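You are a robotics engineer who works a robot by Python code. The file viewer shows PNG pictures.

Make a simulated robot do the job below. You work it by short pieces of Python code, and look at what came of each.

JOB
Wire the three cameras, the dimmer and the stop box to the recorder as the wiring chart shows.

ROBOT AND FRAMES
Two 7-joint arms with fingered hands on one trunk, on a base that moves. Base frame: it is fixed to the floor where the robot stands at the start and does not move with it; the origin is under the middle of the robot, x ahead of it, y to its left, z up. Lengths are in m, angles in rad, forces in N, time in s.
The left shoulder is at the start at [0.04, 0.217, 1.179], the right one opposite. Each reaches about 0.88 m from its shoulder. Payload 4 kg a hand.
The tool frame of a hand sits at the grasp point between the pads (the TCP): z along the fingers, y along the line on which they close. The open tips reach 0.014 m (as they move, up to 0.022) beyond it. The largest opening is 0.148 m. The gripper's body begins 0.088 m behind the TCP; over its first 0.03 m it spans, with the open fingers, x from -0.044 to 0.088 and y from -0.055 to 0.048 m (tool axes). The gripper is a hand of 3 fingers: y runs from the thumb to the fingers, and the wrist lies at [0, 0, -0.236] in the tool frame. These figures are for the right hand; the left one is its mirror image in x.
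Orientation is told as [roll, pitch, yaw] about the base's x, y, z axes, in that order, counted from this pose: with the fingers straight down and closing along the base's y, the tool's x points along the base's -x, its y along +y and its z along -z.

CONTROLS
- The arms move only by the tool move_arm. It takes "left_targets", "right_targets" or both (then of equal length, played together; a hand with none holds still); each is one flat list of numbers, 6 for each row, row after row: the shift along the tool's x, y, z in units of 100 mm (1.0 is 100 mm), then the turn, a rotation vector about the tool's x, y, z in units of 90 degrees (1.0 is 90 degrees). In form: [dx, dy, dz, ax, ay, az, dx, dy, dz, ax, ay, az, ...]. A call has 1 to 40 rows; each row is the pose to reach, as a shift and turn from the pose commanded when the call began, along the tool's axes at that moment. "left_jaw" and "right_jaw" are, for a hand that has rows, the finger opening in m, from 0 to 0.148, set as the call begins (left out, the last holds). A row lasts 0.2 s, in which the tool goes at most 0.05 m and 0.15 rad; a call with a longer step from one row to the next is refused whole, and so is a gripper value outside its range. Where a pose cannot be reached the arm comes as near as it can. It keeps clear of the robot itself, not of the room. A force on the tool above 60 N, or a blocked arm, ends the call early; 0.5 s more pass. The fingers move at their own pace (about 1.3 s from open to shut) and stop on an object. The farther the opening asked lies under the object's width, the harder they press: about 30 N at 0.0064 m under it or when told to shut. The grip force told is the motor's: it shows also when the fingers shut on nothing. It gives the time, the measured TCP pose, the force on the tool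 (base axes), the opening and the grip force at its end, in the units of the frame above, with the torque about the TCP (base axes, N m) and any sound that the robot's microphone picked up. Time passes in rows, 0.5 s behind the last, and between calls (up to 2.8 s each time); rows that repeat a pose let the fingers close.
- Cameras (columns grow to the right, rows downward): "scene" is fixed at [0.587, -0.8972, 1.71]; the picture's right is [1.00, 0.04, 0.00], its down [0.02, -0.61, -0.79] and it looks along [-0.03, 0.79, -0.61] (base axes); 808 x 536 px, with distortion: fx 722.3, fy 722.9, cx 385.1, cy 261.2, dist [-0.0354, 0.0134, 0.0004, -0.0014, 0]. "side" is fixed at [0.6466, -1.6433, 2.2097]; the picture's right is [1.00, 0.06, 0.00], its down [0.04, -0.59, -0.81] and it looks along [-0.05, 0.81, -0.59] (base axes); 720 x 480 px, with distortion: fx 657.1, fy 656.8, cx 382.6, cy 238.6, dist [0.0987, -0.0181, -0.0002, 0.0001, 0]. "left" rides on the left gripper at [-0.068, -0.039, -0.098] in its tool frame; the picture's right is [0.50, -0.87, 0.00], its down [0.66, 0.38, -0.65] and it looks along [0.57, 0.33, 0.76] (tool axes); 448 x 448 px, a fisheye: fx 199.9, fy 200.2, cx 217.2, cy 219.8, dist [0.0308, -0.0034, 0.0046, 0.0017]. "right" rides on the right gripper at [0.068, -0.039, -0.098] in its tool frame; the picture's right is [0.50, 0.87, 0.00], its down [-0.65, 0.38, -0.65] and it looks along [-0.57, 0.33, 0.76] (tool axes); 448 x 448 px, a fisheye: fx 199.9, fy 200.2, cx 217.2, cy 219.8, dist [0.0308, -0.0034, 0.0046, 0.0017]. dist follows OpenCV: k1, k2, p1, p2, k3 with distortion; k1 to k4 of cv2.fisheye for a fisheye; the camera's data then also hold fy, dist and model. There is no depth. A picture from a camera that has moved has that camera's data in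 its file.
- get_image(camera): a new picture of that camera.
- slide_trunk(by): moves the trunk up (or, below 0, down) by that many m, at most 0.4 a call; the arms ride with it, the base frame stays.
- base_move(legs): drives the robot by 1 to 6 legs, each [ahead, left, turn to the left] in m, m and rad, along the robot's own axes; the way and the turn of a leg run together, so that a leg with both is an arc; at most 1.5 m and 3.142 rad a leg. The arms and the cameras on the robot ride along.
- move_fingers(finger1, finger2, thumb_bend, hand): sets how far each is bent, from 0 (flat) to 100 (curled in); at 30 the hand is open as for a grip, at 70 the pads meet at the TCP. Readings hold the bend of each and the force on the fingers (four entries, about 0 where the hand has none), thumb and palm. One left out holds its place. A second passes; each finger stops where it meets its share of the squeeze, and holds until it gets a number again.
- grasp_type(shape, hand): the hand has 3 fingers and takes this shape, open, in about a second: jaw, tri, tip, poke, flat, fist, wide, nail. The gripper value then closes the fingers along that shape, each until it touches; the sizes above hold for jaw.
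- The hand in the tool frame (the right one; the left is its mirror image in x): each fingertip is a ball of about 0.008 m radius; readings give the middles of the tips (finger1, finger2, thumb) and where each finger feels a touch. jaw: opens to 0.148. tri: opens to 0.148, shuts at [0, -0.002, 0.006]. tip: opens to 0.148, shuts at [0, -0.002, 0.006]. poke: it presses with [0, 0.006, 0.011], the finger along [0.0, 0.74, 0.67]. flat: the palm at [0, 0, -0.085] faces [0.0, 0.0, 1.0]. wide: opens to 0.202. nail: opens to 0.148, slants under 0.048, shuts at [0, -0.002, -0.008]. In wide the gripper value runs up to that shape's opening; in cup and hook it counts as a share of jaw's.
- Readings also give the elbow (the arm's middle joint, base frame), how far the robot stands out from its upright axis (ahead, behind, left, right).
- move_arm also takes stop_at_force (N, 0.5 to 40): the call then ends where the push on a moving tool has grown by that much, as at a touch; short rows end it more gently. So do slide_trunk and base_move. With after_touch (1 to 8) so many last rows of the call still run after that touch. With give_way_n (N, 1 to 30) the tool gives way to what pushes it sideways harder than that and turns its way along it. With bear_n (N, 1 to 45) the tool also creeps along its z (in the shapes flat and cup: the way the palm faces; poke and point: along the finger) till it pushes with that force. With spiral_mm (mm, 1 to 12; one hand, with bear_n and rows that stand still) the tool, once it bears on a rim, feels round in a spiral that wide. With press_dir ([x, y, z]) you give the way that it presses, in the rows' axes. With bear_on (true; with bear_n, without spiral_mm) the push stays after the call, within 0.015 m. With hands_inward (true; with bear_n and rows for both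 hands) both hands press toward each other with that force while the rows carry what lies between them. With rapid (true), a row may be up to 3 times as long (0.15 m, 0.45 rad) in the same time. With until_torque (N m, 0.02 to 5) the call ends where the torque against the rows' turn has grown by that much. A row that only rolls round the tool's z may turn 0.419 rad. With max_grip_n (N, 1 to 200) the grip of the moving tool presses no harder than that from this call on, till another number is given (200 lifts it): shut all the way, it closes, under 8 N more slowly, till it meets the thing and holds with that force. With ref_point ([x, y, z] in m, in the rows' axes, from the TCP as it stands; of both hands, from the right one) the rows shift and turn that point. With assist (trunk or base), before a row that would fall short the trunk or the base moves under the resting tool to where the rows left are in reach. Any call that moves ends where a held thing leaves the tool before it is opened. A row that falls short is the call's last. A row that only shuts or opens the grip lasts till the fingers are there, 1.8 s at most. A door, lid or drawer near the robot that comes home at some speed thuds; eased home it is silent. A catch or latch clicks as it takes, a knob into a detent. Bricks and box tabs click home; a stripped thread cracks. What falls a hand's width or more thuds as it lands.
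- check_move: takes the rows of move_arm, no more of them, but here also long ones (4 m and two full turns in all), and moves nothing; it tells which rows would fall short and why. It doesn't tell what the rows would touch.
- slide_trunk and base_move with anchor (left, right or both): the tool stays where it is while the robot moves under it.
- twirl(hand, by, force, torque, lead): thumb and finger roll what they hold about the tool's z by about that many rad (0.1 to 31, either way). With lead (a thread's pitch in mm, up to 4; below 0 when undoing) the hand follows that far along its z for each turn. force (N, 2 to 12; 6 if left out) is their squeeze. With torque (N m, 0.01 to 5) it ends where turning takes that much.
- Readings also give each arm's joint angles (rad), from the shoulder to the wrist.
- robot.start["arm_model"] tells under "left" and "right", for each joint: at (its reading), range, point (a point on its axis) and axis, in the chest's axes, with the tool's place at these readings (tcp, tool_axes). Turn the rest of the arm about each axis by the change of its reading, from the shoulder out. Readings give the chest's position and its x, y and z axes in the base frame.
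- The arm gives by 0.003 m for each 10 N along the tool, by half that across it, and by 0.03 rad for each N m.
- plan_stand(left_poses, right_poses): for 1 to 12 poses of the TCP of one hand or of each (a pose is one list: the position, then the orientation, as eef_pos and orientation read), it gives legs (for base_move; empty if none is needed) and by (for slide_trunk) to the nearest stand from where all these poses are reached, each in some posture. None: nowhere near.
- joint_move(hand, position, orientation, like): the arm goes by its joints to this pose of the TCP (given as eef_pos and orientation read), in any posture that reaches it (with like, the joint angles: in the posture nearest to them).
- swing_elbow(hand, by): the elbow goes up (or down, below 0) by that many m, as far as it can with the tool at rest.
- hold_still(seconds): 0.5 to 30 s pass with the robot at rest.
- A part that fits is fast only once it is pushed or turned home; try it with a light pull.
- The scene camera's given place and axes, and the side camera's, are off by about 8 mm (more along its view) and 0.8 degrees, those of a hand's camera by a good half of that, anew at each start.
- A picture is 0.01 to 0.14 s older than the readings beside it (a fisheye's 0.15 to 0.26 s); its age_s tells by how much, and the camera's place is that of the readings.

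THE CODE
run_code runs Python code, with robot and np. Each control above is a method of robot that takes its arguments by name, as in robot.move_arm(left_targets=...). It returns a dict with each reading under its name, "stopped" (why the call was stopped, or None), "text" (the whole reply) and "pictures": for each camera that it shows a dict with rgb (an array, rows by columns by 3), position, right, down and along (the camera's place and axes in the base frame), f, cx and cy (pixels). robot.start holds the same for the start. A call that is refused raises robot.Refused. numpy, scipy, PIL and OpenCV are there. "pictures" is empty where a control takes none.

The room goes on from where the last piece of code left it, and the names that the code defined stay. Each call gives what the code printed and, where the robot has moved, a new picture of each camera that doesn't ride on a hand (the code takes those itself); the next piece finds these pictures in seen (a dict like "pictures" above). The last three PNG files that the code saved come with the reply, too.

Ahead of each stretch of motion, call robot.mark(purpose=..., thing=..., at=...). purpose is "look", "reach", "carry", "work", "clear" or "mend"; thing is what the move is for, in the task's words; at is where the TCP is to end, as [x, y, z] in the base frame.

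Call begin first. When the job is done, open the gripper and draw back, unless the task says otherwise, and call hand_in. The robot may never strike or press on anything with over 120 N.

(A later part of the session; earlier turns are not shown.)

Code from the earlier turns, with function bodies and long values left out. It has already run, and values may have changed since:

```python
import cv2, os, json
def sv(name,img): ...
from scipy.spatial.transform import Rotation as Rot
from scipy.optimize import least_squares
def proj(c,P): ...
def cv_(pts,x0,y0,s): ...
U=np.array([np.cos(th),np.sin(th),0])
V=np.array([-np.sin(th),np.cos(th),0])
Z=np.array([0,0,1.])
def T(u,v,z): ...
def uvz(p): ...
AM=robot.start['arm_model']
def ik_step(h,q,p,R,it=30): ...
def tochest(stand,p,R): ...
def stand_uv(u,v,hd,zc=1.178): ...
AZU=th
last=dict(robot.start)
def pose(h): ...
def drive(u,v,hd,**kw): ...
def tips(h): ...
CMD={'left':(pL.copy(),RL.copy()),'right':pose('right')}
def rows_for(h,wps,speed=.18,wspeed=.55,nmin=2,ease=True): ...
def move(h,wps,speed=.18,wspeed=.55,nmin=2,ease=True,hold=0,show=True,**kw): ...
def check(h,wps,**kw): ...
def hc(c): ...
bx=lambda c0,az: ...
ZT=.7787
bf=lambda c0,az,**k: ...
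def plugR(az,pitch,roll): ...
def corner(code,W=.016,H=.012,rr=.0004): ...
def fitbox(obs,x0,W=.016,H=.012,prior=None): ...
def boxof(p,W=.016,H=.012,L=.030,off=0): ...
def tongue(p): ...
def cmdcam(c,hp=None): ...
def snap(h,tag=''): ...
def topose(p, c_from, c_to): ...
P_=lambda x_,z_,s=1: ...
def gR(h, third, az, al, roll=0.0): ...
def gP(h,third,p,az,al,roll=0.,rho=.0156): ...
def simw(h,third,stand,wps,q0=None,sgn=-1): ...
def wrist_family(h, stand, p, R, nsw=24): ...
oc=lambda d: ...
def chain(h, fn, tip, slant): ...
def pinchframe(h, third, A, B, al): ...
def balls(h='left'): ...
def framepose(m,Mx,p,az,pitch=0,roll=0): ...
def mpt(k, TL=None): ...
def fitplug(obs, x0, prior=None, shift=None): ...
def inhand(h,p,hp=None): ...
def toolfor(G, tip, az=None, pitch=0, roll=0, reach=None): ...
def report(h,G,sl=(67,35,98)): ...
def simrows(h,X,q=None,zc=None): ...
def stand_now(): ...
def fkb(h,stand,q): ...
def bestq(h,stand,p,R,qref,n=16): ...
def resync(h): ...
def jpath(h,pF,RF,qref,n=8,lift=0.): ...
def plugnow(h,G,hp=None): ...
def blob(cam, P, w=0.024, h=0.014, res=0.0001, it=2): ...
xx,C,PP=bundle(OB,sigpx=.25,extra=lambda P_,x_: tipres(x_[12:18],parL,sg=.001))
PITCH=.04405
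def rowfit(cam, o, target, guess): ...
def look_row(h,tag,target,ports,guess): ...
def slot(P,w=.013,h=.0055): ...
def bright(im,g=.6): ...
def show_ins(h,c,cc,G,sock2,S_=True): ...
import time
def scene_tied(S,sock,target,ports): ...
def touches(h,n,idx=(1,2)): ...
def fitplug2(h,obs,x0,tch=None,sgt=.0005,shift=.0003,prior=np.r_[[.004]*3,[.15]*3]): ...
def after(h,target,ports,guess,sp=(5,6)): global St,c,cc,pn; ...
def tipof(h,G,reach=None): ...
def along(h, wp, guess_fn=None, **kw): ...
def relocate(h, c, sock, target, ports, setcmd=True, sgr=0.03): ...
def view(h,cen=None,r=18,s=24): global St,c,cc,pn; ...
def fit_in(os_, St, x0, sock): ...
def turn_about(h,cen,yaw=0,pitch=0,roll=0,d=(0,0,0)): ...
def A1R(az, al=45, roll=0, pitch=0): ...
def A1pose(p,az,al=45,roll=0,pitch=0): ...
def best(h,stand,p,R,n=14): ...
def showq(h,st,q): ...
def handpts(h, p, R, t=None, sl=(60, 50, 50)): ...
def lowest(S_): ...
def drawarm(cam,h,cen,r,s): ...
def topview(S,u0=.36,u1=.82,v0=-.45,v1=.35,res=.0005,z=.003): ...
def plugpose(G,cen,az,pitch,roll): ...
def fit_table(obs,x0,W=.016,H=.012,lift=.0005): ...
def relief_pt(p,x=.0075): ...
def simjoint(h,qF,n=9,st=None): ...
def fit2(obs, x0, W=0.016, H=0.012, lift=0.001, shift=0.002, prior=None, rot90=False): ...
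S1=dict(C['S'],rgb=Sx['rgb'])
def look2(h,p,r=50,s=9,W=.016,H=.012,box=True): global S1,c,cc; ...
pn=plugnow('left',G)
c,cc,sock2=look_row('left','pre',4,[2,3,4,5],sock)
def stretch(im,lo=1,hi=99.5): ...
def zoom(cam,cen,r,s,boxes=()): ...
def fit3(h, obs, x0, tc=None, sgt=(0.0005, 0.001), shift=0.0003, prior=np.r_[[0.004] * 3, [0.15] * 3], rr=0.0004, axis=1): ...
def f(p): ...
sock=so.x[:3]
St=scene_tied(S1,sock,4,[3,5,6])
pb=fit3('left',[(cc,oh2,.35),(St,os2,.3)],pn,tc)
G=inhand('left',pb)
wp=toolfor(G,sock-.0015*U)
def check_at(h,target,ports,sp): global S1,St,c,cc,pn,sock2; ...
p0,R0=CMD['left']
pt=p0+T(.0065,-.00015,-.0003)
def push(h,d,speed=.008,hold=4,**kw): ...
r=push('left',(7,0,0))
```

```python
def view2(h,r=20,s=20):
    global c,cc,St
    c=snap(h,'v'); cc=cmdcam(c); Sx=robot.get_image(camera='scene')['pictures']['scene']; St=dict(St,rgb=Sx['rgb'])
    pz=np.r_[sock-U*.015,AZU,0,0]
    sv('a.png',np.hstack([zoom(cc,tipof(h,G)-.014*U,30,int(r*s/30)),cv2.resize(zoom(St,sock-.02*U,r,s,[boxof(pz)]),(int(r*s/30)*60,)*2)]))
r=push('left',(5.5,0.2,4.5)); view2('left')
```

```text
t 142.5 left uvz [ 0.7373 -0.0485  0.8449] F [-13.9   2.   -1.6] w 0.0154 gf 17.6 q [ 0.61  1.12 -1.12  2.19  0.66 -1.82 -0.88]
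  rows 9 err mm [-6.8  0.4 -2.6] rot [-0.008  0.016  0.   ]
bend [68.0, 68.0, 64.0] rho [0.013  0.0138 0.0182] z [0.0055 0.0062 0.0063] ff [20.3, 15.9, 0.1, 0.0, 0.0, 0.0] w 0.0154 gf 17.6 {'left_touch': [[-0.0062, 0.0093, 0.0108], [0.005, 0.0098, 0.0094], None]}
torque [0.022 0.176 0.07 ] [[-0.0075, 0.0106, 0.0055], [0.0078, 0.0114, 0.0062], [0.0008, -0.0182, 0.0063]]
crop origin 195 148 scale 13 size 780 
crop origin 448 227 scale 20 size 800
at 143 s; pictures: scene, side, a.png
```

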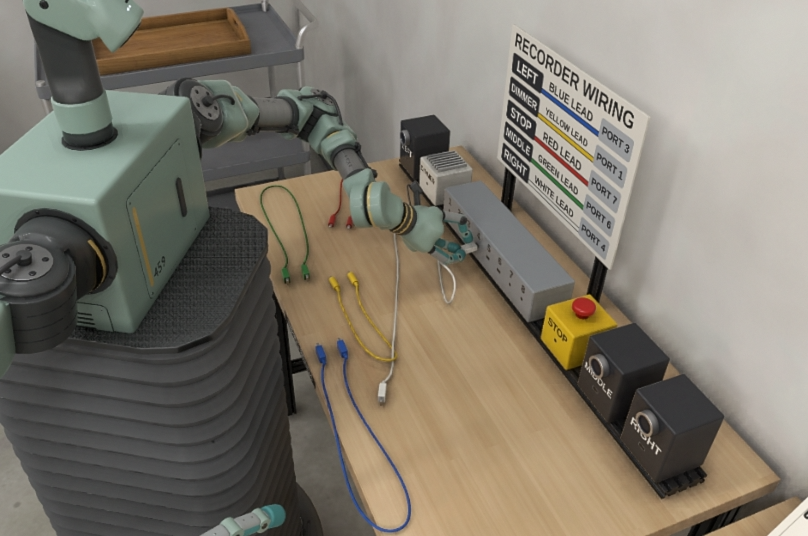

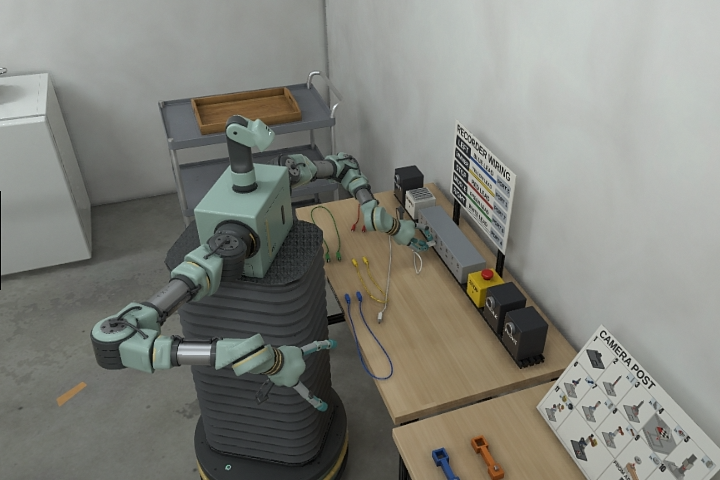

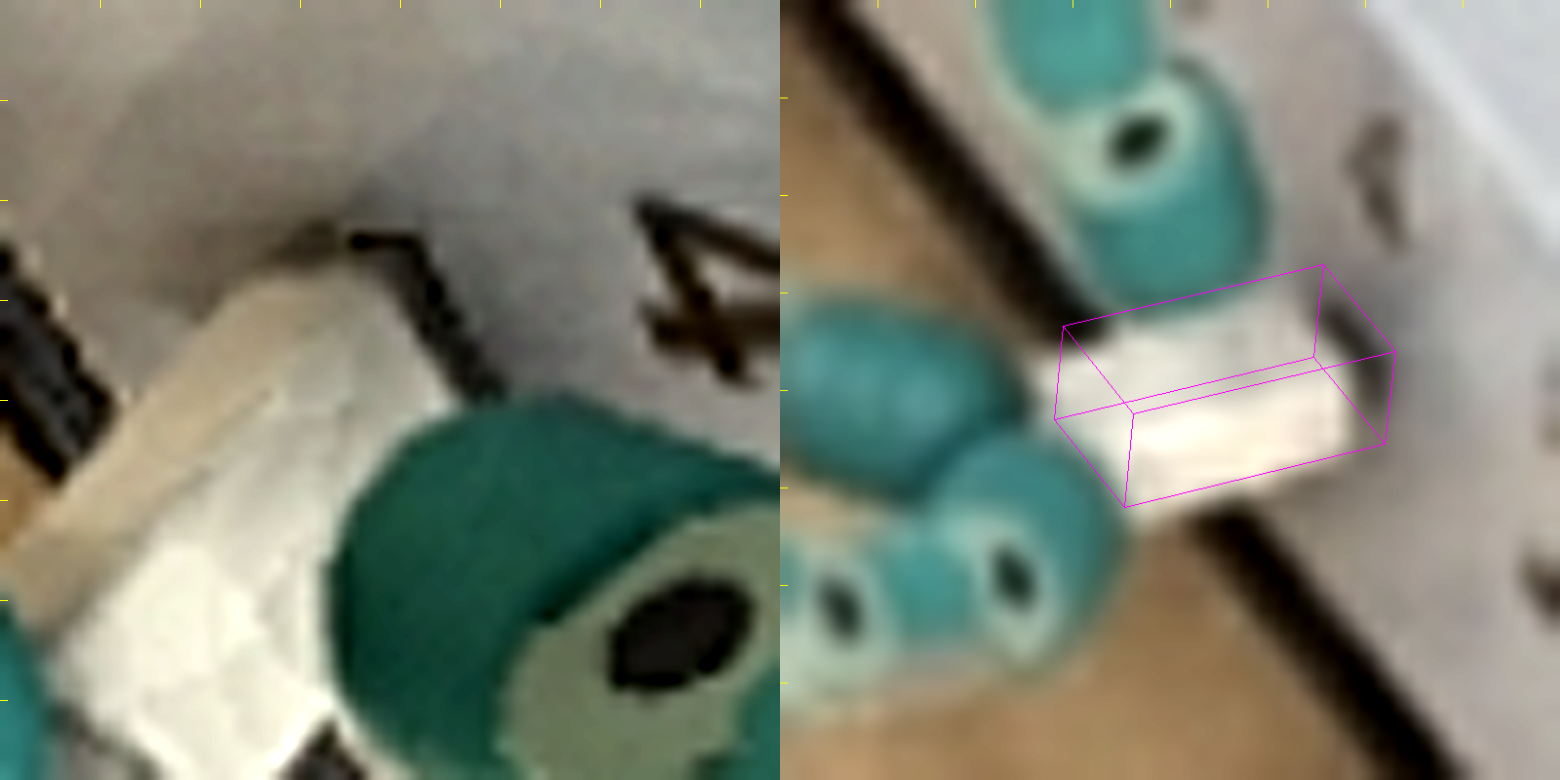

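```python
r=push('left',(6.5,1.5,2.2)); view2('left')
```

```text
t 144.4 left uvz [ 0.7428 -0.0484  0.8483] F [-15.2   0.1  -0.6] w 0.0161 gf 18.8 q [ 0.62  1.13 -1.12  2.18  0.66 -1.78 -0.9 ]
  rows 9 err mm [-7.8 -1.  -1.4] rot [-0.009  0.017 -0.003]
bend [67.0, 67.0, 64.0] rho [0.0143 0.0141 0.0182] z [0.0058 0.0063 0.0063] ff [17.5, 19.6, 0.1, 0.1, 0.0, 0.0] w 0.0161 gf 18.8 {'left_touch': [[-0.0052, 0.0111, 0.0111], [0.0058, 0.0107, 0.0111], None]}
torque [ 0.004  0.26  -0.05 ] [[-0.0079, 0.0119, 0.0058], [0.0075, 0.0119, 0.0063], [0.0008, -0.0182, 0.0063]]
crop origin 195 148 scale 13 size 780 
crop origin 448 227 scale 20 size 800
at 144 s; pictures: scene, side, a.png
```

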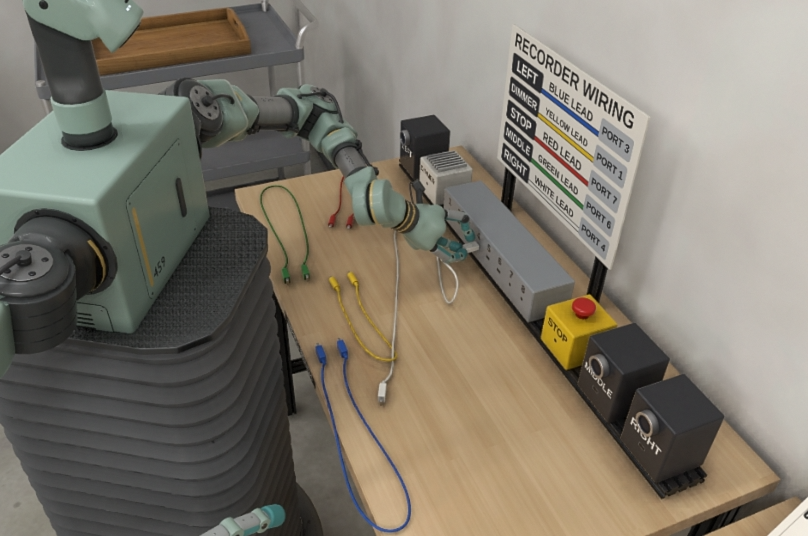

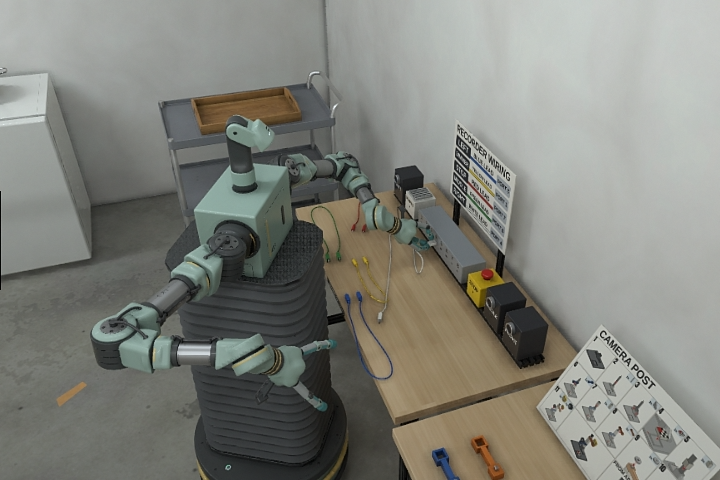

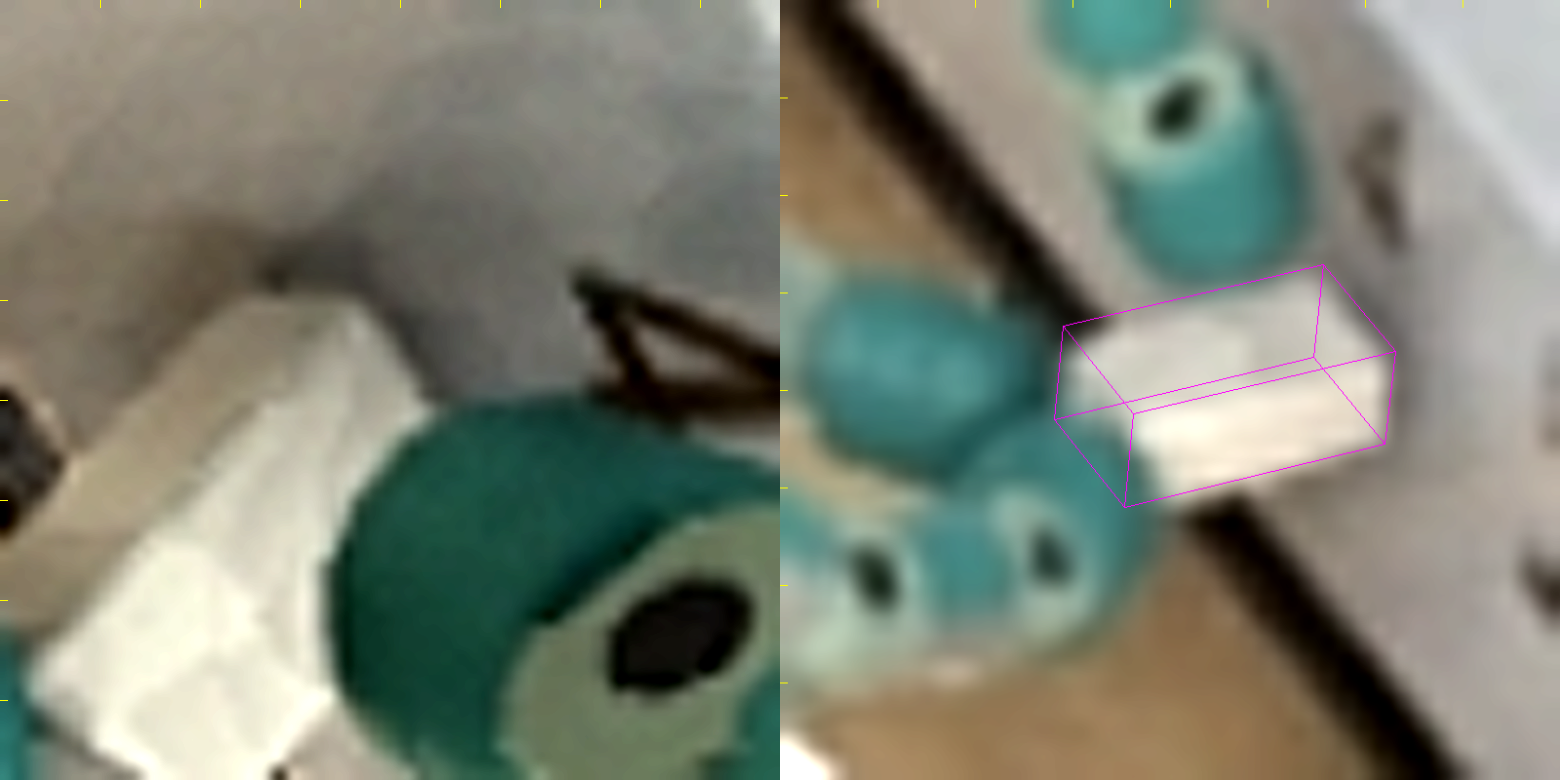

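```python
r=push('left',(5,0,1.5),hold=3); view2('left'); print(r['text'][-400:])
```

```text
t 145.9 left uvz [ 0.7441 -0.0489  0.8484] F [-21.9   0.1   1.3] w 0.0179 gf 21.1 q [ 0.63  1.13 -1.11  2.17  0.68 -1.78 -0.92]
  rows 7 err mm [-11.5  -1.5  -2.8] rot [-0.012  0.022 -0.004]
bend [67.0, 67.0, 64.0] rho [0.0159 0.0163 0.0182] z [0.0059 0.0061 0.0063] ff [21.7, 20.5, 0.0, 0.0, 0.0, 0.1] w 0.0179 gf 21.1 {'left_touch': [[-0.0059, 0.0118, 0.0115], [0.0058, 0.0118, 0.0123], None]}
torque [0.03  0.369 0.01 ] [[-0.008, 0.0137, 0.0059], [0.0081, 0.0141, 0.0061], [0.0008, -0.0182, 0.0063]]
crop origin 195 148 scale 13 size 780 
crop origin 448 227 scale 20 size 800 
, 2.077, 2.55, -1.232, -1.632]
right_elbow: [0.0339, -0.6502, 1.2119]
left joints allow a turn about the tool's z of: [2.269, -4.887]
trunk travel left (down, up): [-0.353, 0.152]
robot x, y, heading: [0.1616, -0.0937, -0.148]
stands out: [0.511, 0.276, 0.607, 0.644]
chest position: [0.1597, -0.0957, 1.1818]
chest axes: [[0.9897, -0.1433, 0.0009], [0.1433, 0.9897, 0.0022], [-0.0012, -0.0021, 1.0]]
at 146 s; pictures: scene, side, a.png
```

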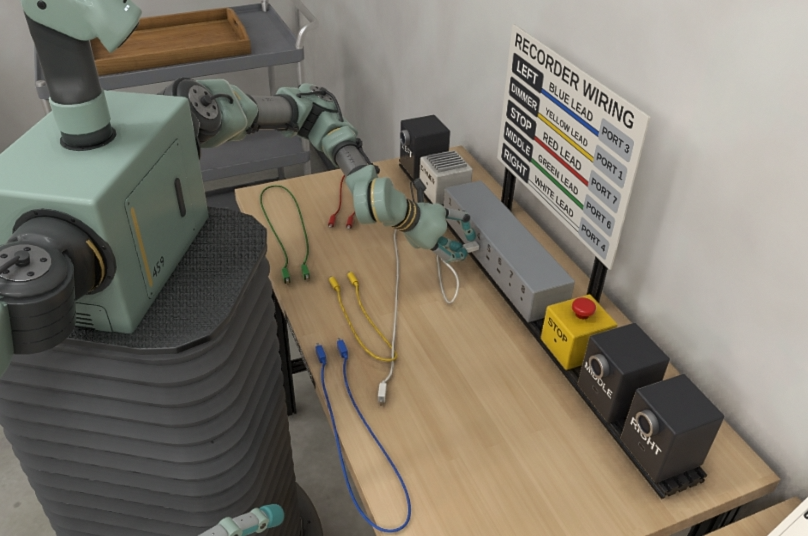

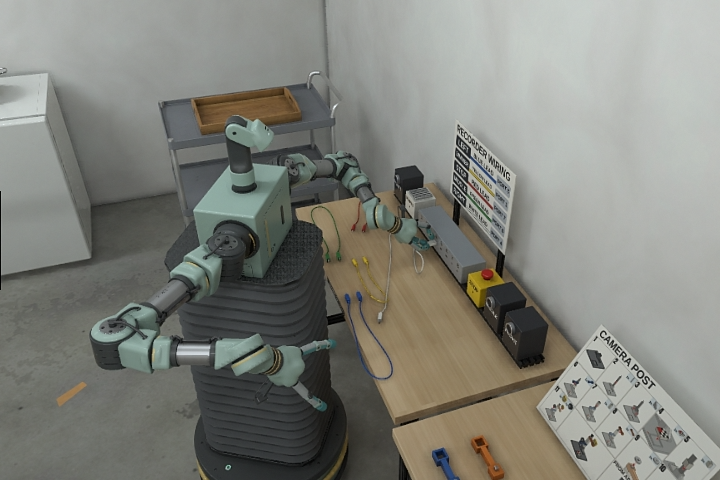

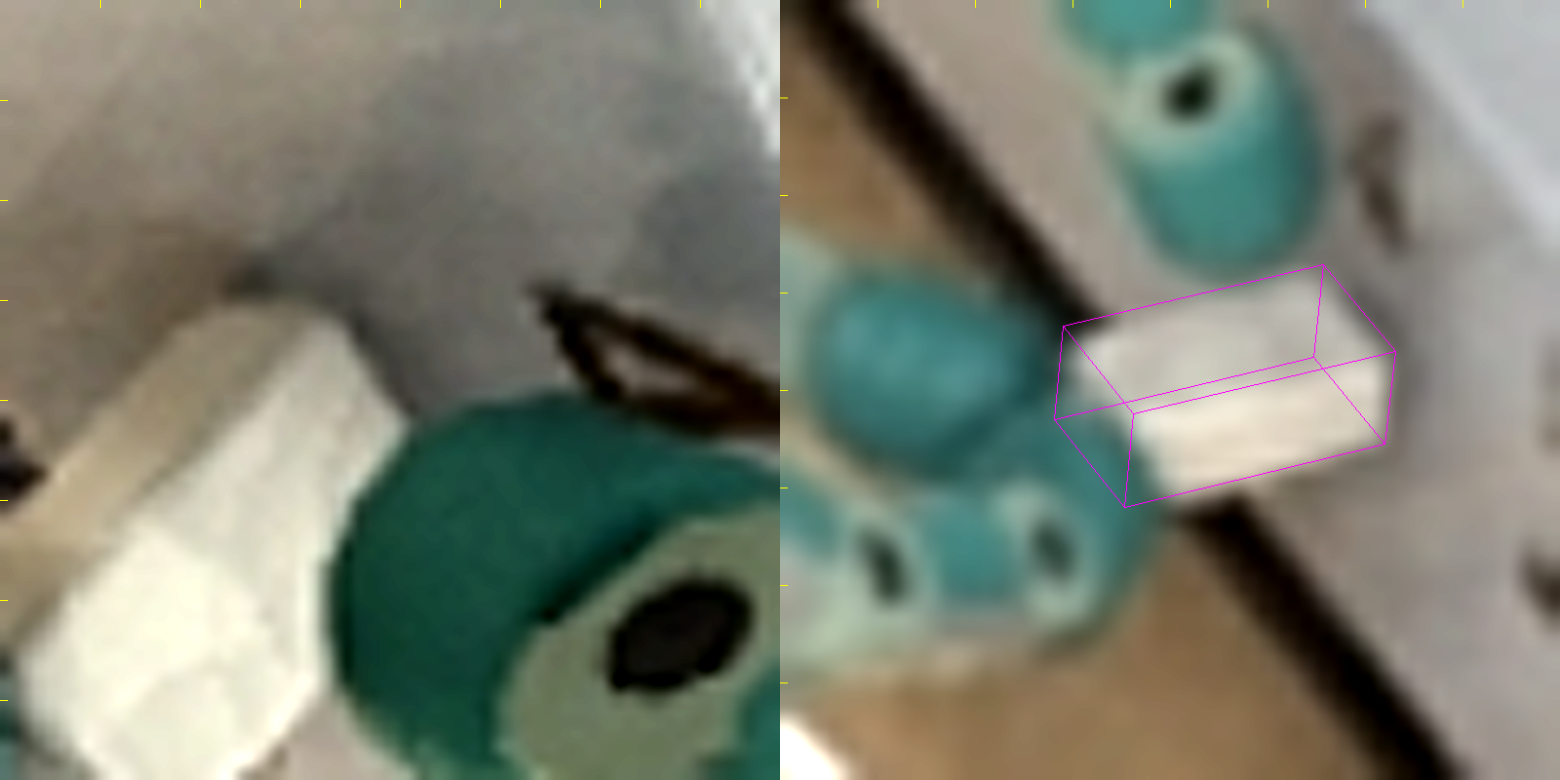

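```python
r=push('left',(-19,-.7,-8.3),speed=.02,hold=3); view2('left')
```

```text
t 147.8 left uvz [ 0.7393 -0.0488  0.844 ] F [ 3.6 -0.2  0.6] w 0.0111 gf 12.8 q [ 0.6   1.12 -1.12  2.19  0.63 -1.82 -0.87]
  rows 9 err mm [ 2.8 -0.7  1.1] rot [-0.003 -0.002  0.   ]
bend [69.0, 69.0, 64.0] rho [0.0101 0.0108 0.0182] z [0.0056 0.0052 0.0063] ff [11.8, 13.0, 0.0, 0.0, 0.0, 0.0] w 0.0111 gf 12.8 {'left_touch': [[-0.0018, 0.0074, 0.0057], [0.0043, 0.0058, 0.0085], None]}
torque [ 0.046 -0.02  -0.06 ] [[-0.0075, 0.0067, 0.0056], [0.0084, 0.0068, 0.0052], [0.0008, -0.0182, 0.0063]]
crop origin 195 148 scale 13 size 780 
crop origin 448 227 scale 20 size 800
at 148 s; pictures: scene, side, a.png
```

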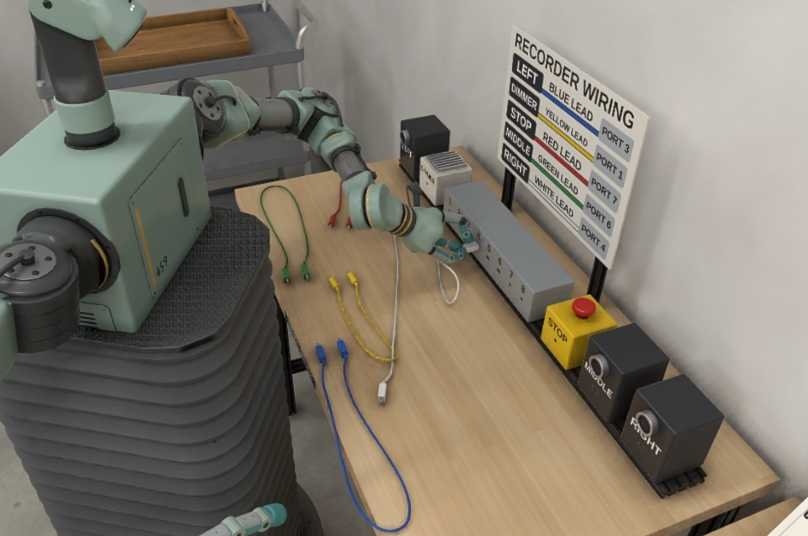

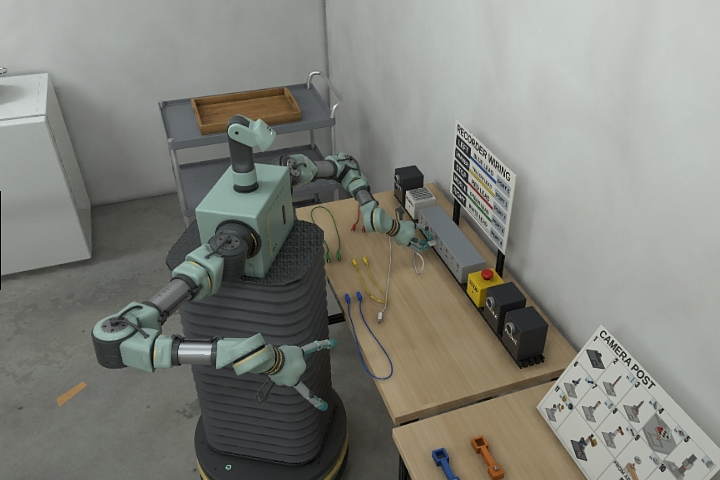

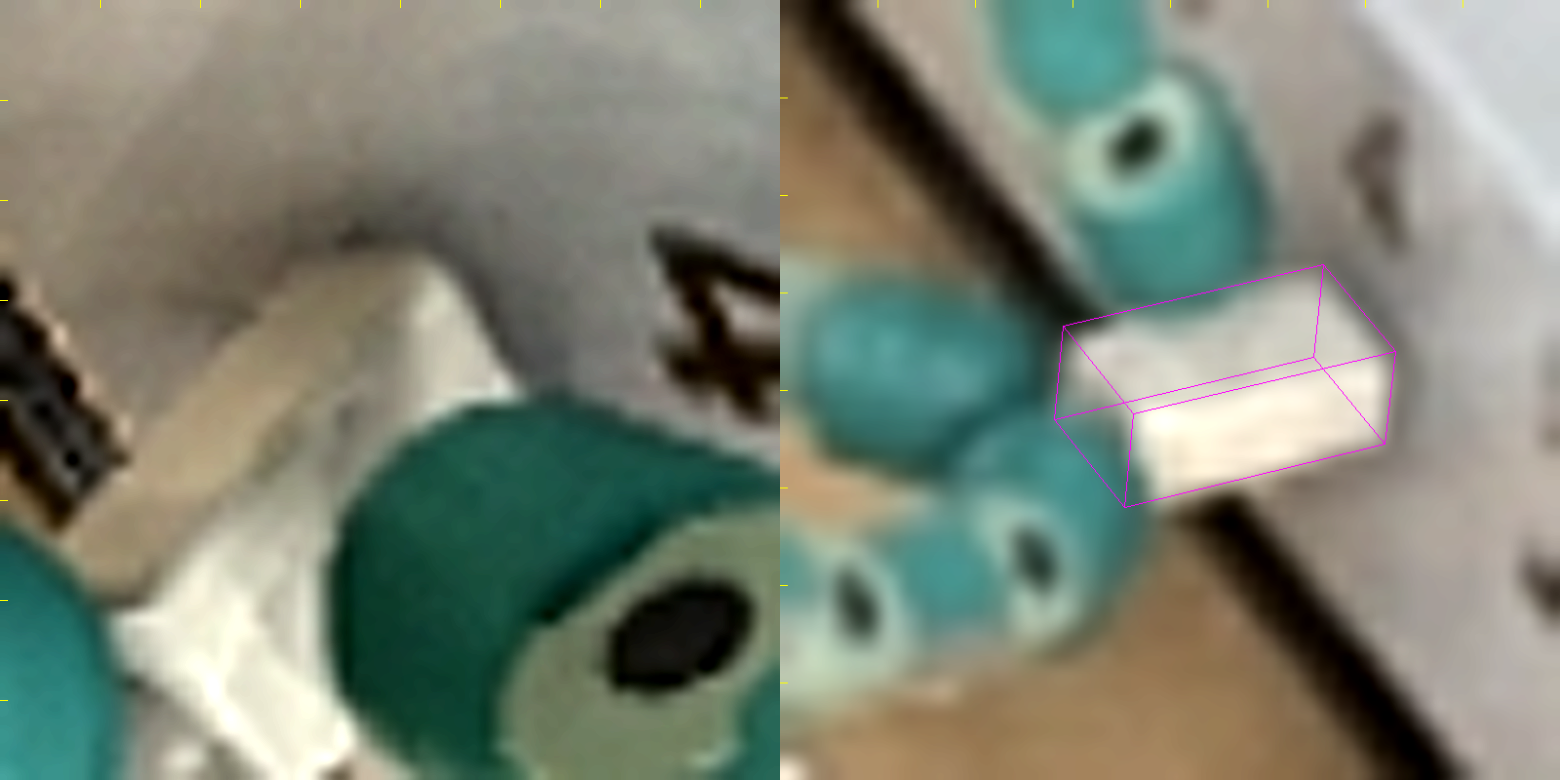

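```python
DONE={'w2':'p4'}; SOCK4=sock.copy()
S0=dict(C['S'],rgb=St['rgb'])
sv('a.png',zoom(S0,T(.425,.05,ZT+.008),28,18))
def margin(h,q): rg=np.array(AM[h]['range']); return float(np.min(np.minimum(q-rg[:,0],rg[:,1]-q)))
def quick(h,st,p,R,qref):
    best_=None
    for dq in(np.zeros(7),np.array([0,0,0,0,.8,0,-.8]),np.array([0,0,0,0,-.8,0,.8]),np.array([.3,.3,-.3,0,0,0,1.5])):
        q,e=ik_step(h,np.array(qref)+dq,*tochest(st,p,R),70)
        if e<1e-3 and q[5]*qref[5]>0:
            el=fkb(h,st,q)[2][3]
            if best_ is None or margin(h,q)>best_[0]: best_=(round(margin(h,q),2),q.round(2).tolist(),uvz(el).round(2).tolist())
            break
    return best_
QL=np.array([.9,1.1,-1.4,1.9,.6,-1.2,-1.8])
pg=A1pose(T(.447,.072,ZT+.01),-100,45,-8)
for u in(.11,0):
  for v in(-.1,.1,.25,.4):
    for hd in(-.2,-.7):
        print(u,v,hd,quick('left',stand_uv(u,v,hd),*pg,QL))
```

```text
crop origin 267 245 scale 18 size 1008 
0.11 -0.1 -0.2 (0.23, [-0.45, 1.8, -0.88, 2.15, -2.63, -0.42, 0.4], [0.51, 0.33, 1.23])
0.11 -0.1 -0.7 (0.29, [0.13, 1.67, -2.27, 2.06, -1.69, -1.22, -0.27], [0.64, 0.15, 1.19])
0.11 0.1 -0.2 (0.19, [1.13, 1.25, -2.01, 2.32, 0.86, -0.35, -2.8], [0.56, 0.46, 1.11])
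0.11 0.1 -0.7 (0.08, [0.37, 1.66, -1.83, 2.44, -1.05, -0.54, -0.99], [0.64, 0.33, 1.18])
0.11 0.25 -0.2 (0.36, [1.08, 0.84, -1.75, 2.16, 0.92, -0.63, -2.49], [0.6, 0.48, 1.05])
0.11 0.25 -0.7 (0.09, [0.57, 1.37, -1.51, 2.42, 0.16, -0.61, -1.83], [0.66, 0.42, 1.09])
0.11 0.4 -0.2 (0.49, [1.17, 0.44, -1.73, 1.78, 1.1, -0.64, -2.51], [0.59, 0.48, 1.04])
0.11 0.4 -0.7 (0.36, [0.87, 1.03, -1.5, 2.16, 0.67, -0.76, -2.05], [0.66, 0.45, 1.04])
0 -0.1 -0.2 (0.11, [-0.79, 1.86, -0.39, 1.83, -2.75, -0.71, 0.87], [0.42, 0.3, 1.22])
0 -0.1 -0.7 (0.48, [0.19, 1.79, -2.08, 1.81, -1.95, -1.18, 0.23], [0.52, 0.15, 1.23])
0 0.1 -0.2 (0.02, [0.11, 0.23, 0.41, 1.98, 2.19, -2.64, -2.98], [0.26, 0.3, 0.83])
0 0.1 -0.7 (0.37, [0.47, 1.77, -1.7, 2.14, -2.11, -0.34, 0.16], [0.52, 0.35, 1.22])
0 0.25 -0.2 None
0 0.25 -0.7 (0.38, [0.95, 1.5, -1.78, 2.13, 0.78, -0.16, -2.6], [0.55, 0.44, 1.14])
0 0.4 -0.2 None
0 0.4 -0.7 (0.43, [1.18, 1.15, -1.82, 1.89, 1.04, -0.33, -2.57], [0.57, 0.46, 1.11])
at 148 s; pictures: a.png
```

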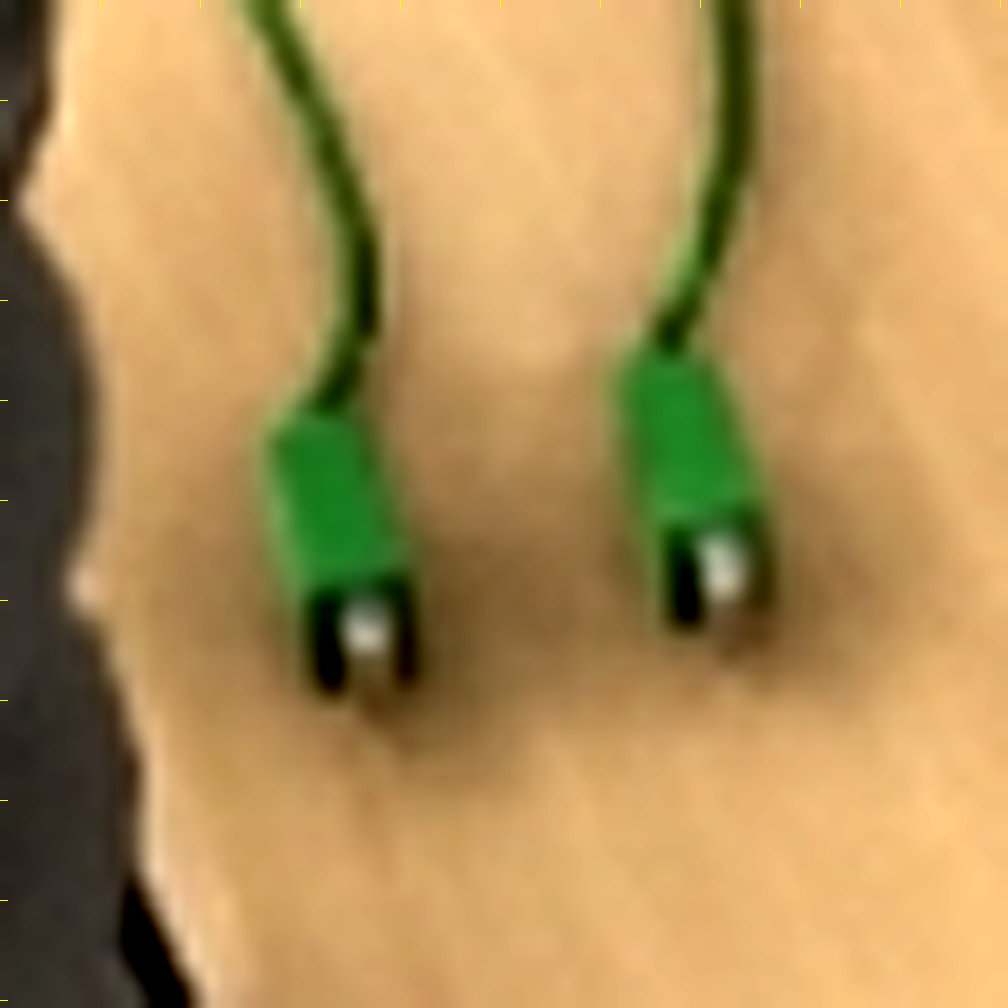

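```python
pi6=A1pose(sock-2*PITCH*V-.038*U,0,45,82)
t0=time.time()
for u,v,hd in[(.11,-.3,-.15),(.11,-.3,.2),(.11,-.45,0),(.11,-.45,.3),(.11,-.2,.2),(.11,-.15,-.148),(.05,-.35,.1)]:
    st=stand_uv(u,v,hd); print((u,v,hd))
    for qq in([.3,1.6,-1.3,1.8,-.5,1.,-1.5],[.3,1.6,-1.3,1.8,-2.2,-1.,0]): print('   pick',quick('left',st,*pg,qq))
    for qq in([.8,.8,-1.4,1.6,.15,-1.9,-1.9],[.86,.95,-1.66,1.64,2.07,2.01,0.05]): print('   ins ',quick('left',st,*pi6,qq))
print(time.time()-t0)
```

```text
(0.11, -0.3, -0.15)
   pick (0.09, [0.62, 1.82, -1.96, 1.61, -0.39, 1.12, -2.92], [0.41, 0.19, 1.22])
   pick (0.32, [-0.24, 1.8, -1.37, 1.61, -2.54, -1.15, 0.53], [0.46, 0.16, 1.23])
   ins  (0.24, [0.35, 0.55, -0.73, 1.64, 0.26, -2.62, -1.91], [0.46, -0.06, 0.89])
   ins  (0.05, [0.41, 0.6, -0.84, 1.64, 1.17, 2.81, -1.02], [0.48, -0.05, 0.9])
(0.11, -0.3, 0.2)
   pick (0.66, [0.43, 1.54, -1.16, 1.57, -1.07, 1.33, -2.34], [0.29, 0.25, 1.15])
   pick (0.03, [-1.07, 1.97, -0.18, 1.57, -2.83, -1.11, 0.9], [0.39, 0.21, 1.22])
   ins  (0.45, [0.69, 0.28, -1.15, 1.33, 0.23, -2.42, -1.97], [0.44, -0.07, 0.91])
   ins  (0.19, [0.87, 0.32, -1.48, 1.33, 1.64, 2.67, -0.67], [0.48, -0.07, 0.95])
(0.11, -0.45, 0)
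   pick None
   pick (0.2, [-0.15, 1.58, -1.21, 0.89, -2.66, -1.79, 0.99], [0.38, 0.07, 1.15])
   ins  (0.44, [0.44, 0.85, -1.01, 1.7, 0.4, -2.42, -1.8], [0.45, -0.08, 0.95])
   ins  (0.21, [0.79, 0.92, -1.54, 1.7, 1.82, 2.65, -0.4], [0.5, -0.09, 1.01])
(0.11, -0.45, 0.3)
   pick (0.04, [0.66, 1.3, -1.15, 0.82, -1.57, 2.08, -2.97], [0.29, 0.09, 1.09])
   pick None
   ins  (0.67, [0.75, 0.55, -1.3, 1.46, 0.26, -2.19, -1.99], [0.42, -0.1, 0.95])
   ins  (0.54, [0.92, 0.57, -1.6, 1.46, 1.99, 2.32, -0.3], [0.44, -0.1, 0.98])
(0.11, -0.2, 0.2)
   pick (0.67, [0.48, 1.47, -1.14, 1.84, -1.19, 1.09, -1.93], [0.31, 0.35, 1.13])
   pick (0.02, [-1.13, 2.09, -0.07, 1.84, -2.82, -0.77, 0.83], [0.43, 0.28, 1.23])
   ins  (0.41, [0.76, 0.0, -1.17, 1.02, 0.19, -2.4, -1.94], [0.44, -0.08, 0.92])
   ins  (0.25, [0.91, 0.04, -1.5, 1.02, 1.73, 2.61, -0.6], [0.47, -0.07, 0.96])
(0.11, -0.15, -0.148)
   pick (0.47, [0.4, 1.76, -1.57, 2.05, -0.39, 0.58, -2.42], [0.43, 0.33, 1.22])
   pick (0.17, [-0.44, 1.83, -0.92, 2.05, -2.7, -0.59, 0.51], [0.48, 0.29, 1.24])
   ins  (0.24, [0.57, 0.19, -0.79, 1.25, 0.14, -2.62, -1.91], [0.46, -0.06, 0.89])
   ins  (0.06, [0.62, 0.23, -0.91, 1.25, 1.08, 2.8, -1.03], [0.48, -0.05, 0.9])
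(0.05, -0.35, 0.1)
   pick (0.38, [0.42, 1.51, -1.17, 1.21, -1.04, 1.58, -2.62], [0.29, 0.18, 1.14])
   pick None
   ins  (0.6, [0.77, 0.48, -1.2, 1.27, 0.32, -2.26, -1.95], [0.42, -0.09, 0.94])
   ins  (0.47, [0.94, 0.51, -1.56, 1.27, 2.04, 2.39, -0.32], [0.45, -0.09, 0.99])
1.4464988708496094
at 148 s; pictures: none, as the robot has not moved
```

```python
og2=cv_({'rRt':(618,372),'rLt':(707,350),'fLt':(762,505),'fRt':(660,530),'fRb':(672,635)},267,245,18)
og1=cv_({'rRt':(265,432),'rLt':(354,410),'fLt':(410,568),'fRt':(305,595),'fRb':(318,700),'fLb':(420,680)},267,245,18)
def fit_edge(cam,o,x0):
    # USB plug standing on edge on the table: u, v, az
    mk=lambda x:np.r_[T(x[0],x[1],ZT+.008),AZU+x[2],0,0]
    so=least_squares(lambda x:((proj(cam,[mk(x)[:3]+plugR(*mk(x)[3:])@corner(k,.012,.016) for k in o])-np.array(list(o.values())))/.35).ravel(),x0,x_scale=[.001,.001,.05])
    print('u,v',so.x[:2].round(4),'az',np.degrees(so.x[2]).round(1),'rms',np.sqrt(np.mean(so.fun**2)).round(2)); return mk(so.x)
g2=fit_edge(S0,og2,[.445,.05,-1.7]); g1=fit_edge(S0,og1,[.405,.05,-1.7])
p0,R0=CMD['left']; pt=p0+T(-.07,.01,.11)
robot.mark(purpose='clear',thing='white lead plug at recorder port 4',at=[float(a) for a in pt])
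r=move('left',[(p0+T(.002,0,.0008),R0)],speed=.01,hold=1,left_jaw=.026,show=False); tips('left')
```

```text
u,v [0.4443 0.0461] az -95.4 rms 0.52
u,v [0.4046 0.0495] az -94.7 rms 0.51
bend [62.0, 63.0, 62.0] rho [0.023  0.0214 0.0212] z [0.0067 0.0063 0.0063] ff [0.1, 0.0, 0.0, 0.0, 0.0, 0.1] w 0.028 gf 0.0 {'left_touch': [[-0.0018, 0.0074, 0.0057], [0.0043, 0.0058, 0.0085], None]}
at 149 s; pictures: scene, side
```

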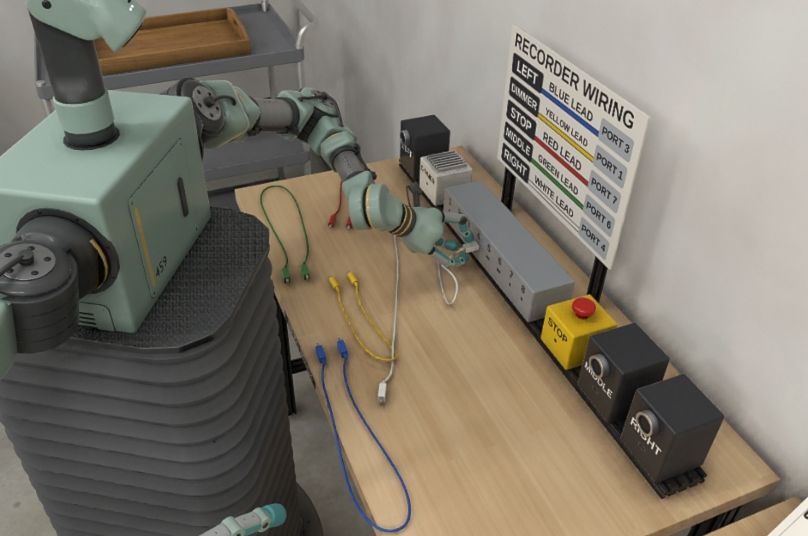

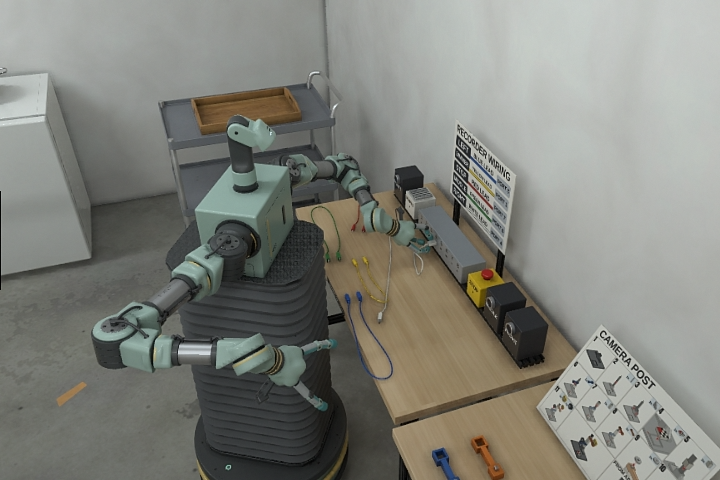

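```python
def restand(p,R,st_from,st_to):
    # a pose held at st_from, as it lies when the base stands at st_to with the arm unchanged
    Q=Rot.from_euler('z',st_to[2]-st_from[2]).as_matrix(); o0=np.array([*st_from[:2],0]); o1=np.array([*st_to[:2],0]); return Q@(p-o0)+o1,Q@R
def jpath2(h,vias,pF,RF,qF,n=8,lift=0.):
    st=stand_now(); q=np.array(last[h+'_joint angles']); t0,R0_=fkb(h,st,q)[:2]; dp=CMD[h][0]-t0
    for p,R in vias: q,e=ik_step(h,q,*tochest(st,p-dp,R),60)
    tF=fkb(h,st,qF)[0]; w=list(vias)
    for s in np.linspace(0,1,n+1)[1:-1]:
        t,R=fkb(h,st,q*(1-s)+qF*s)[:2]; w.append((t+dp*(1-s)+(pF-tF)*s+lift*np.sin(np.pi*s)*Z,R))
    return w+[(pF,RF)]
def showpath(w): print([uvz(p).round(3).tolist() for p,R in w])
ALP=45; PRE=-8
def pickpose(p,al=None,roll=0,x=.0075,h=.0105):
    P=relief_pt(p,x); P[2]=ZT+h; return A1pose(P,np.degrees(p[3]-AZU),al or ALP,roll)
ST=stand_uv(.11,-.36,.25)
pk=pickpose(g2,roll=PRE); pre=(pk[0]+.09*Z,pk[1])
qF=bestq('left',ST,*pre,np.array([.45,1.5,-1.15,1.55,-1.07,1.3,-2.3]),6); print(qF.round(2))
pF,RF=restand(*pre,ST,stand_now())
p0,R0=CMD['left']; vias=[(p0+T(-.012,0,.025),R0),(p0+T(-.035,.005,.07),R0)]
w=jpath2('left',vias,pF,RF,qF); showpath(w)
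X=rows_for('left',w,speed=.2,wspeed=.65); print(len(X)); simrows('left',X); print(check('left',w,speed=.2,wspeed=.65))
print(quick('left',ST,*pi6,[.8,.8,-1.4,1.6,.15,-1.9,-1.9]))
```

```text
[ 0.52  1.67 -1.07  1.53 -1.13  1.6  -2.38]
[[0.727, -0.048, 0.869], [0.704, -0.043, 0.914], [0.735, -0.062, 0.904], [0.763, -0.084, 0.911], [0.775, -0.101, 0.924], [0.765, -0.106, 0.928], [0.733, -0.089, 0.916], [0.689, -0.044, 0.895], [0.638, 0.028, 0.88], [0.588, 0.113, 0.889]]
23
2 [ 0.65  1.18 -1.04  2.41  0.89 -2.09 -0.77] e 0.0000 elbow [0.52 0.23 1.06] wrist [ 0.51 -0.05  1.05] ax6z -0.19
5 [ 0.63  1.28 -1.05  2.22  0.48 -1.32 -1.1 ] e 0.0000 elbow [0.51 0.26 1.09] wrist [ 0.57 -0.01  1.03] ax6z -0.45
8 [ 0.62  1.36 -1.08  2.07  0.1  -0.67 -1.36] e 0.0000 elbow [0.5  0.27 1.11] wrist [0.61 0.03 1.02] ax6z -0.59
11 [ 0.63  1.44 -1.11  1.93 -0.23 -0.09 -1.6 ] e 0.0001 elbow [0.49 0.29 1.13] wrist [0.64 0.08 1.02] ax6z -0.61
14 [ 0.49  1.5  -0.99  1.8  -0.5   0.45 -1.88] e 0.0000 elbow [0.48 0.3  1.15] wrist [0.66 0.13 1.02] ax6z -0.51
17 [ 0.48  1.57 -1.01  1.68 -0.78  0.96 -2.11] e 0.0000 elbow [0.47 0.31 1.17] wrist [0.68 0.18 1.03] ax6z -0.32
20 [ 0.47  1.63 -1.02  1.58 -0.99  1.37 -2.29] e 0.0000 elbow [0.46 0.32 1.19] wrist [0.68 0.23 1.05] ax6z -0.10
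22 [ 0.45  1.66 -1.02  1.53 -1.11  1.58 -2.39] e 0.0000 elbow [0.46 0.32 1.2 ] wrist [0.69 0.25 1.05] ax6z 0.02
every row is in reach
left fingertips at the last pose, as now bent (base frame): [[0.511, 0.341, 0.874], [0.474, 0.343, 0.88], [0.494, 0.32, 0.899]]
(0.52, [0.71, 0.38, -1.21, 1.4, 0.25, -2.34, -1.98], [0.43, -0.08, 0.92])
at 149 s; pictures: scene, side
```

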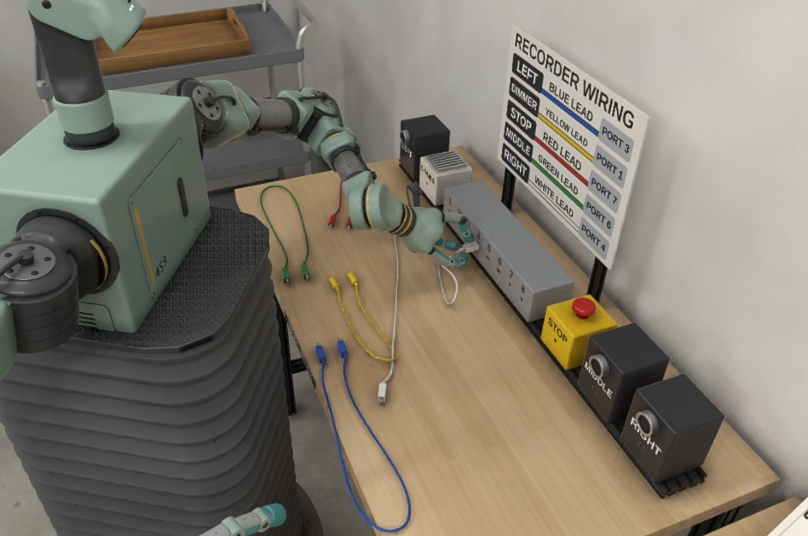

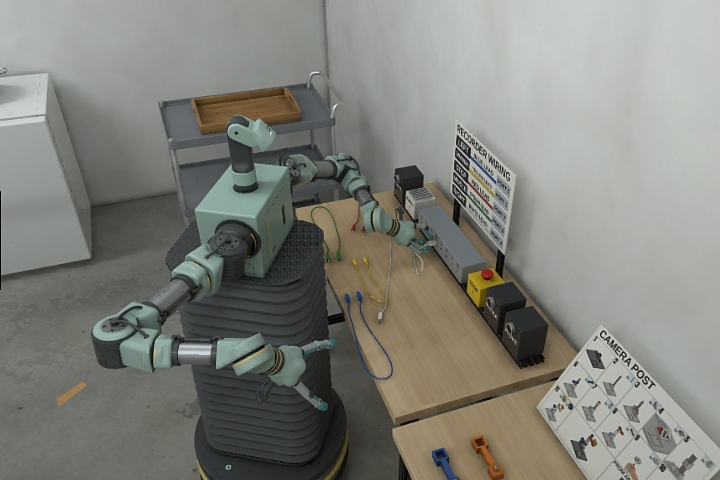

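```python
def jpath2(h,vias,pF,RF,qF,n=8,bump=np.zeros(3),avoid=None):
    st=stand_now(); q=np.array(last[h+'_joint angles']); t0,R0_=fkb(h,st,q)[:2]; dp=CMD[h][0]-t0
    for p,R in vias: q,e=ik_step(h,q,*tochest(st,p-dp,R),60)
    tF=fkb(h,st,qF)[0]; w=list(vias)
    for s in np.linspace(0,1,n+1)[1:-1]:
        t,R=fkb(h,st,q*(1-s)+qF*s)[:2]; w.append((t+dp*(1-s)+(pF-tF)*s+np.sin(np.pi*s)*bump,R))
    return w+[(pF,RF)]
w=jpath2('left',vias,pF,RF,qF,bump=T(-.085,.03,0)); showpath(w)
X=rows_for('left',w,speed=.2,wspeed=.65); q=simrows('left',X)
assert q[5]>0
robot.mark(purpose='reach',thing='green lead plug',at=[float(a) for a in pk[0]])
r=move('left',w,speed=.2,wspeed=.65,left_jaw=.021)
```

```text
[[0.727, -0.048, 0.869], [0.704, -0.043, 0.914], [0.702, -0.051, 0.904], [0.703, -0.063, 0.911], [0.697, -0.073, 0.924], [0.68, -0.076, 0.928], [0.655, -0.062, 0.916], [0.629, -0.023, 0.895], [0.606, 0.039, 0.88], [0.588, 0.113, 0.889]]
2 [ 0.65  1.18 -1.04  2.41  0.9  -2.09 -0.77] e 0.0000 elbow [0.52 0.23 1.06] wrist [ 0.51 -0.05  1.05] ax6z -0.19
5 [ 0.54  1.36 -1.08  2.4   0.41 -1.43 -0.94] e 0.0001 elbow [0.5  0.28 1.1 ] wrist [0.51 0.01 1.03] ax6z -0.41
8 [ 0.47  1.51 -1.13  2.33 -0.14 -0.85 -1.04] e 0.0000 elbow [0.48 0.3  1.15] wrist [0.53 0.06 1.02] ax6z -0.53
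11 [ 0.45  1.62 -1.16  2.2  -0.9  -0.37 -0.83] e 0.0001 elbow [0.46 0.32 1.18] wrist [0.55 0.11 1.02] ax6z -0.37
14 [ 0.03  1.71 -0.81  2.02 -2.53 -0.38  0.55] e 0.0000 elbow [0.46 0.31 1.21] wrist [0.59 0.16 1.02] ax6z 0.76
17 [-0.51  1.92 -0.5   1.83 -2.63 -0.81  0.74] e 0.0000 elbow [0.5  0.27 1.27] wrist [0.63 0.2  1.03] ax6z 0.84
20 [-0.7   2.06 -0.51  1.63 -2.61 -1.19  0.86] e 0.0000 elbow [0.53 0.23 1.29] wrist [0.67 0.23 1.05] ax6z 0.80
22 [-0.77  2.11 -0.53  1.53 -2.59 -1.37  0.93] e 0.0000 elbow [0.54 0.21 1.29] wrist [0.69 0.25 1.05] ax6z 0.76
Traceback (most recent call last):
  File "code130", line 10, in <module>
    assert q[5]>0
           ^^^^^^
AssertionError
at 149 s; pictures: none, as the robot has not moved
```

```python
robot.mark(purpose='clear',thing='white lead plug at recorder port 4',at=[float(a) for a in vias[-1][0]])
r=move('left',vias,speed=.12,left_jaw=.026)
robot.mark(purpose='reach',thing='green lead plug',at=[float(a) for a in pk[0]])
r=drive(.11,-.36,.25); resync('left'); resync('right')
qF=bestq('left',stand_now(),*pre,qF,6); print(qF.round(2)); simjoint('left',qF,7)
```

```text
t 150.1 left uvz [ 0.7035 -0.0427  0.9147] F [ 0.3 -0.3  0.3] w 0.0276 gf 0.1 q [ 0.64  1.18 -1.02  2.44  0.91 -2.12 -0.76]
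  rows 4 err mm [-0.1  0.4  1. ] rot [-0.005 -0.001  0.001]
t 152.6 left uvz [ 0.6157 -0.0315  0.9142] F [0.1 0.6 0.8] w 0.0276 gf 0.1 q [ 0.64  1.18 -1.02  2.44  0.91 -2.12 -0.76]
t 152.6 right uvz [ 0.3665 -0.826   1.0308] F [ 0.2 -0.3  0.2] w 0.1478 gf 0.0 q [ 1.33  1.9  -1.33  2.08  2.55 -1.23 -1.64]
base [ 0.1115 -0.3585] 0.259
[ 0.52  1.65 -1.07  1.54 -1.14  1.59 -2.37]
0.00 tcp [ 0.609 -0.028  0.917] wrist [ 0.44 -0.1   1.06] elbow [0.34 0.16 1.06]
0.17 tcp [ 0.659 -0.037  0.91 ] wrist [ 0.46 -0.07  1.04] elbow [0.32 0.17 1.08]
0.33 tcp [ 0.696 -0.051  0.925] wrist [ 0.49 -0.02  1.03] elbow [0.31 0.18 1.1 ]
0.50 tcp [ 0.692 -0.064  0.932] wrist [0.5  0.04 1.02] elbow [0.29 0.19 1.12]
0.67 tcp [ 0.641 -0.057  0.913] wrist [0.5  0.1  1.02] elbow [0.27 0.2  1.15]
0.83 tcp [ 0.552 -0.009  0.885] wrist [0.5  0.17 1.03] elbow [0.26 0.21 1.17]
1.00 tcp [0.448 0.068 0.889] wrist [0.49 0.23 1.05] elbow [0.25 0.21 1.19]
at 153 s; pictures: scene, side
```

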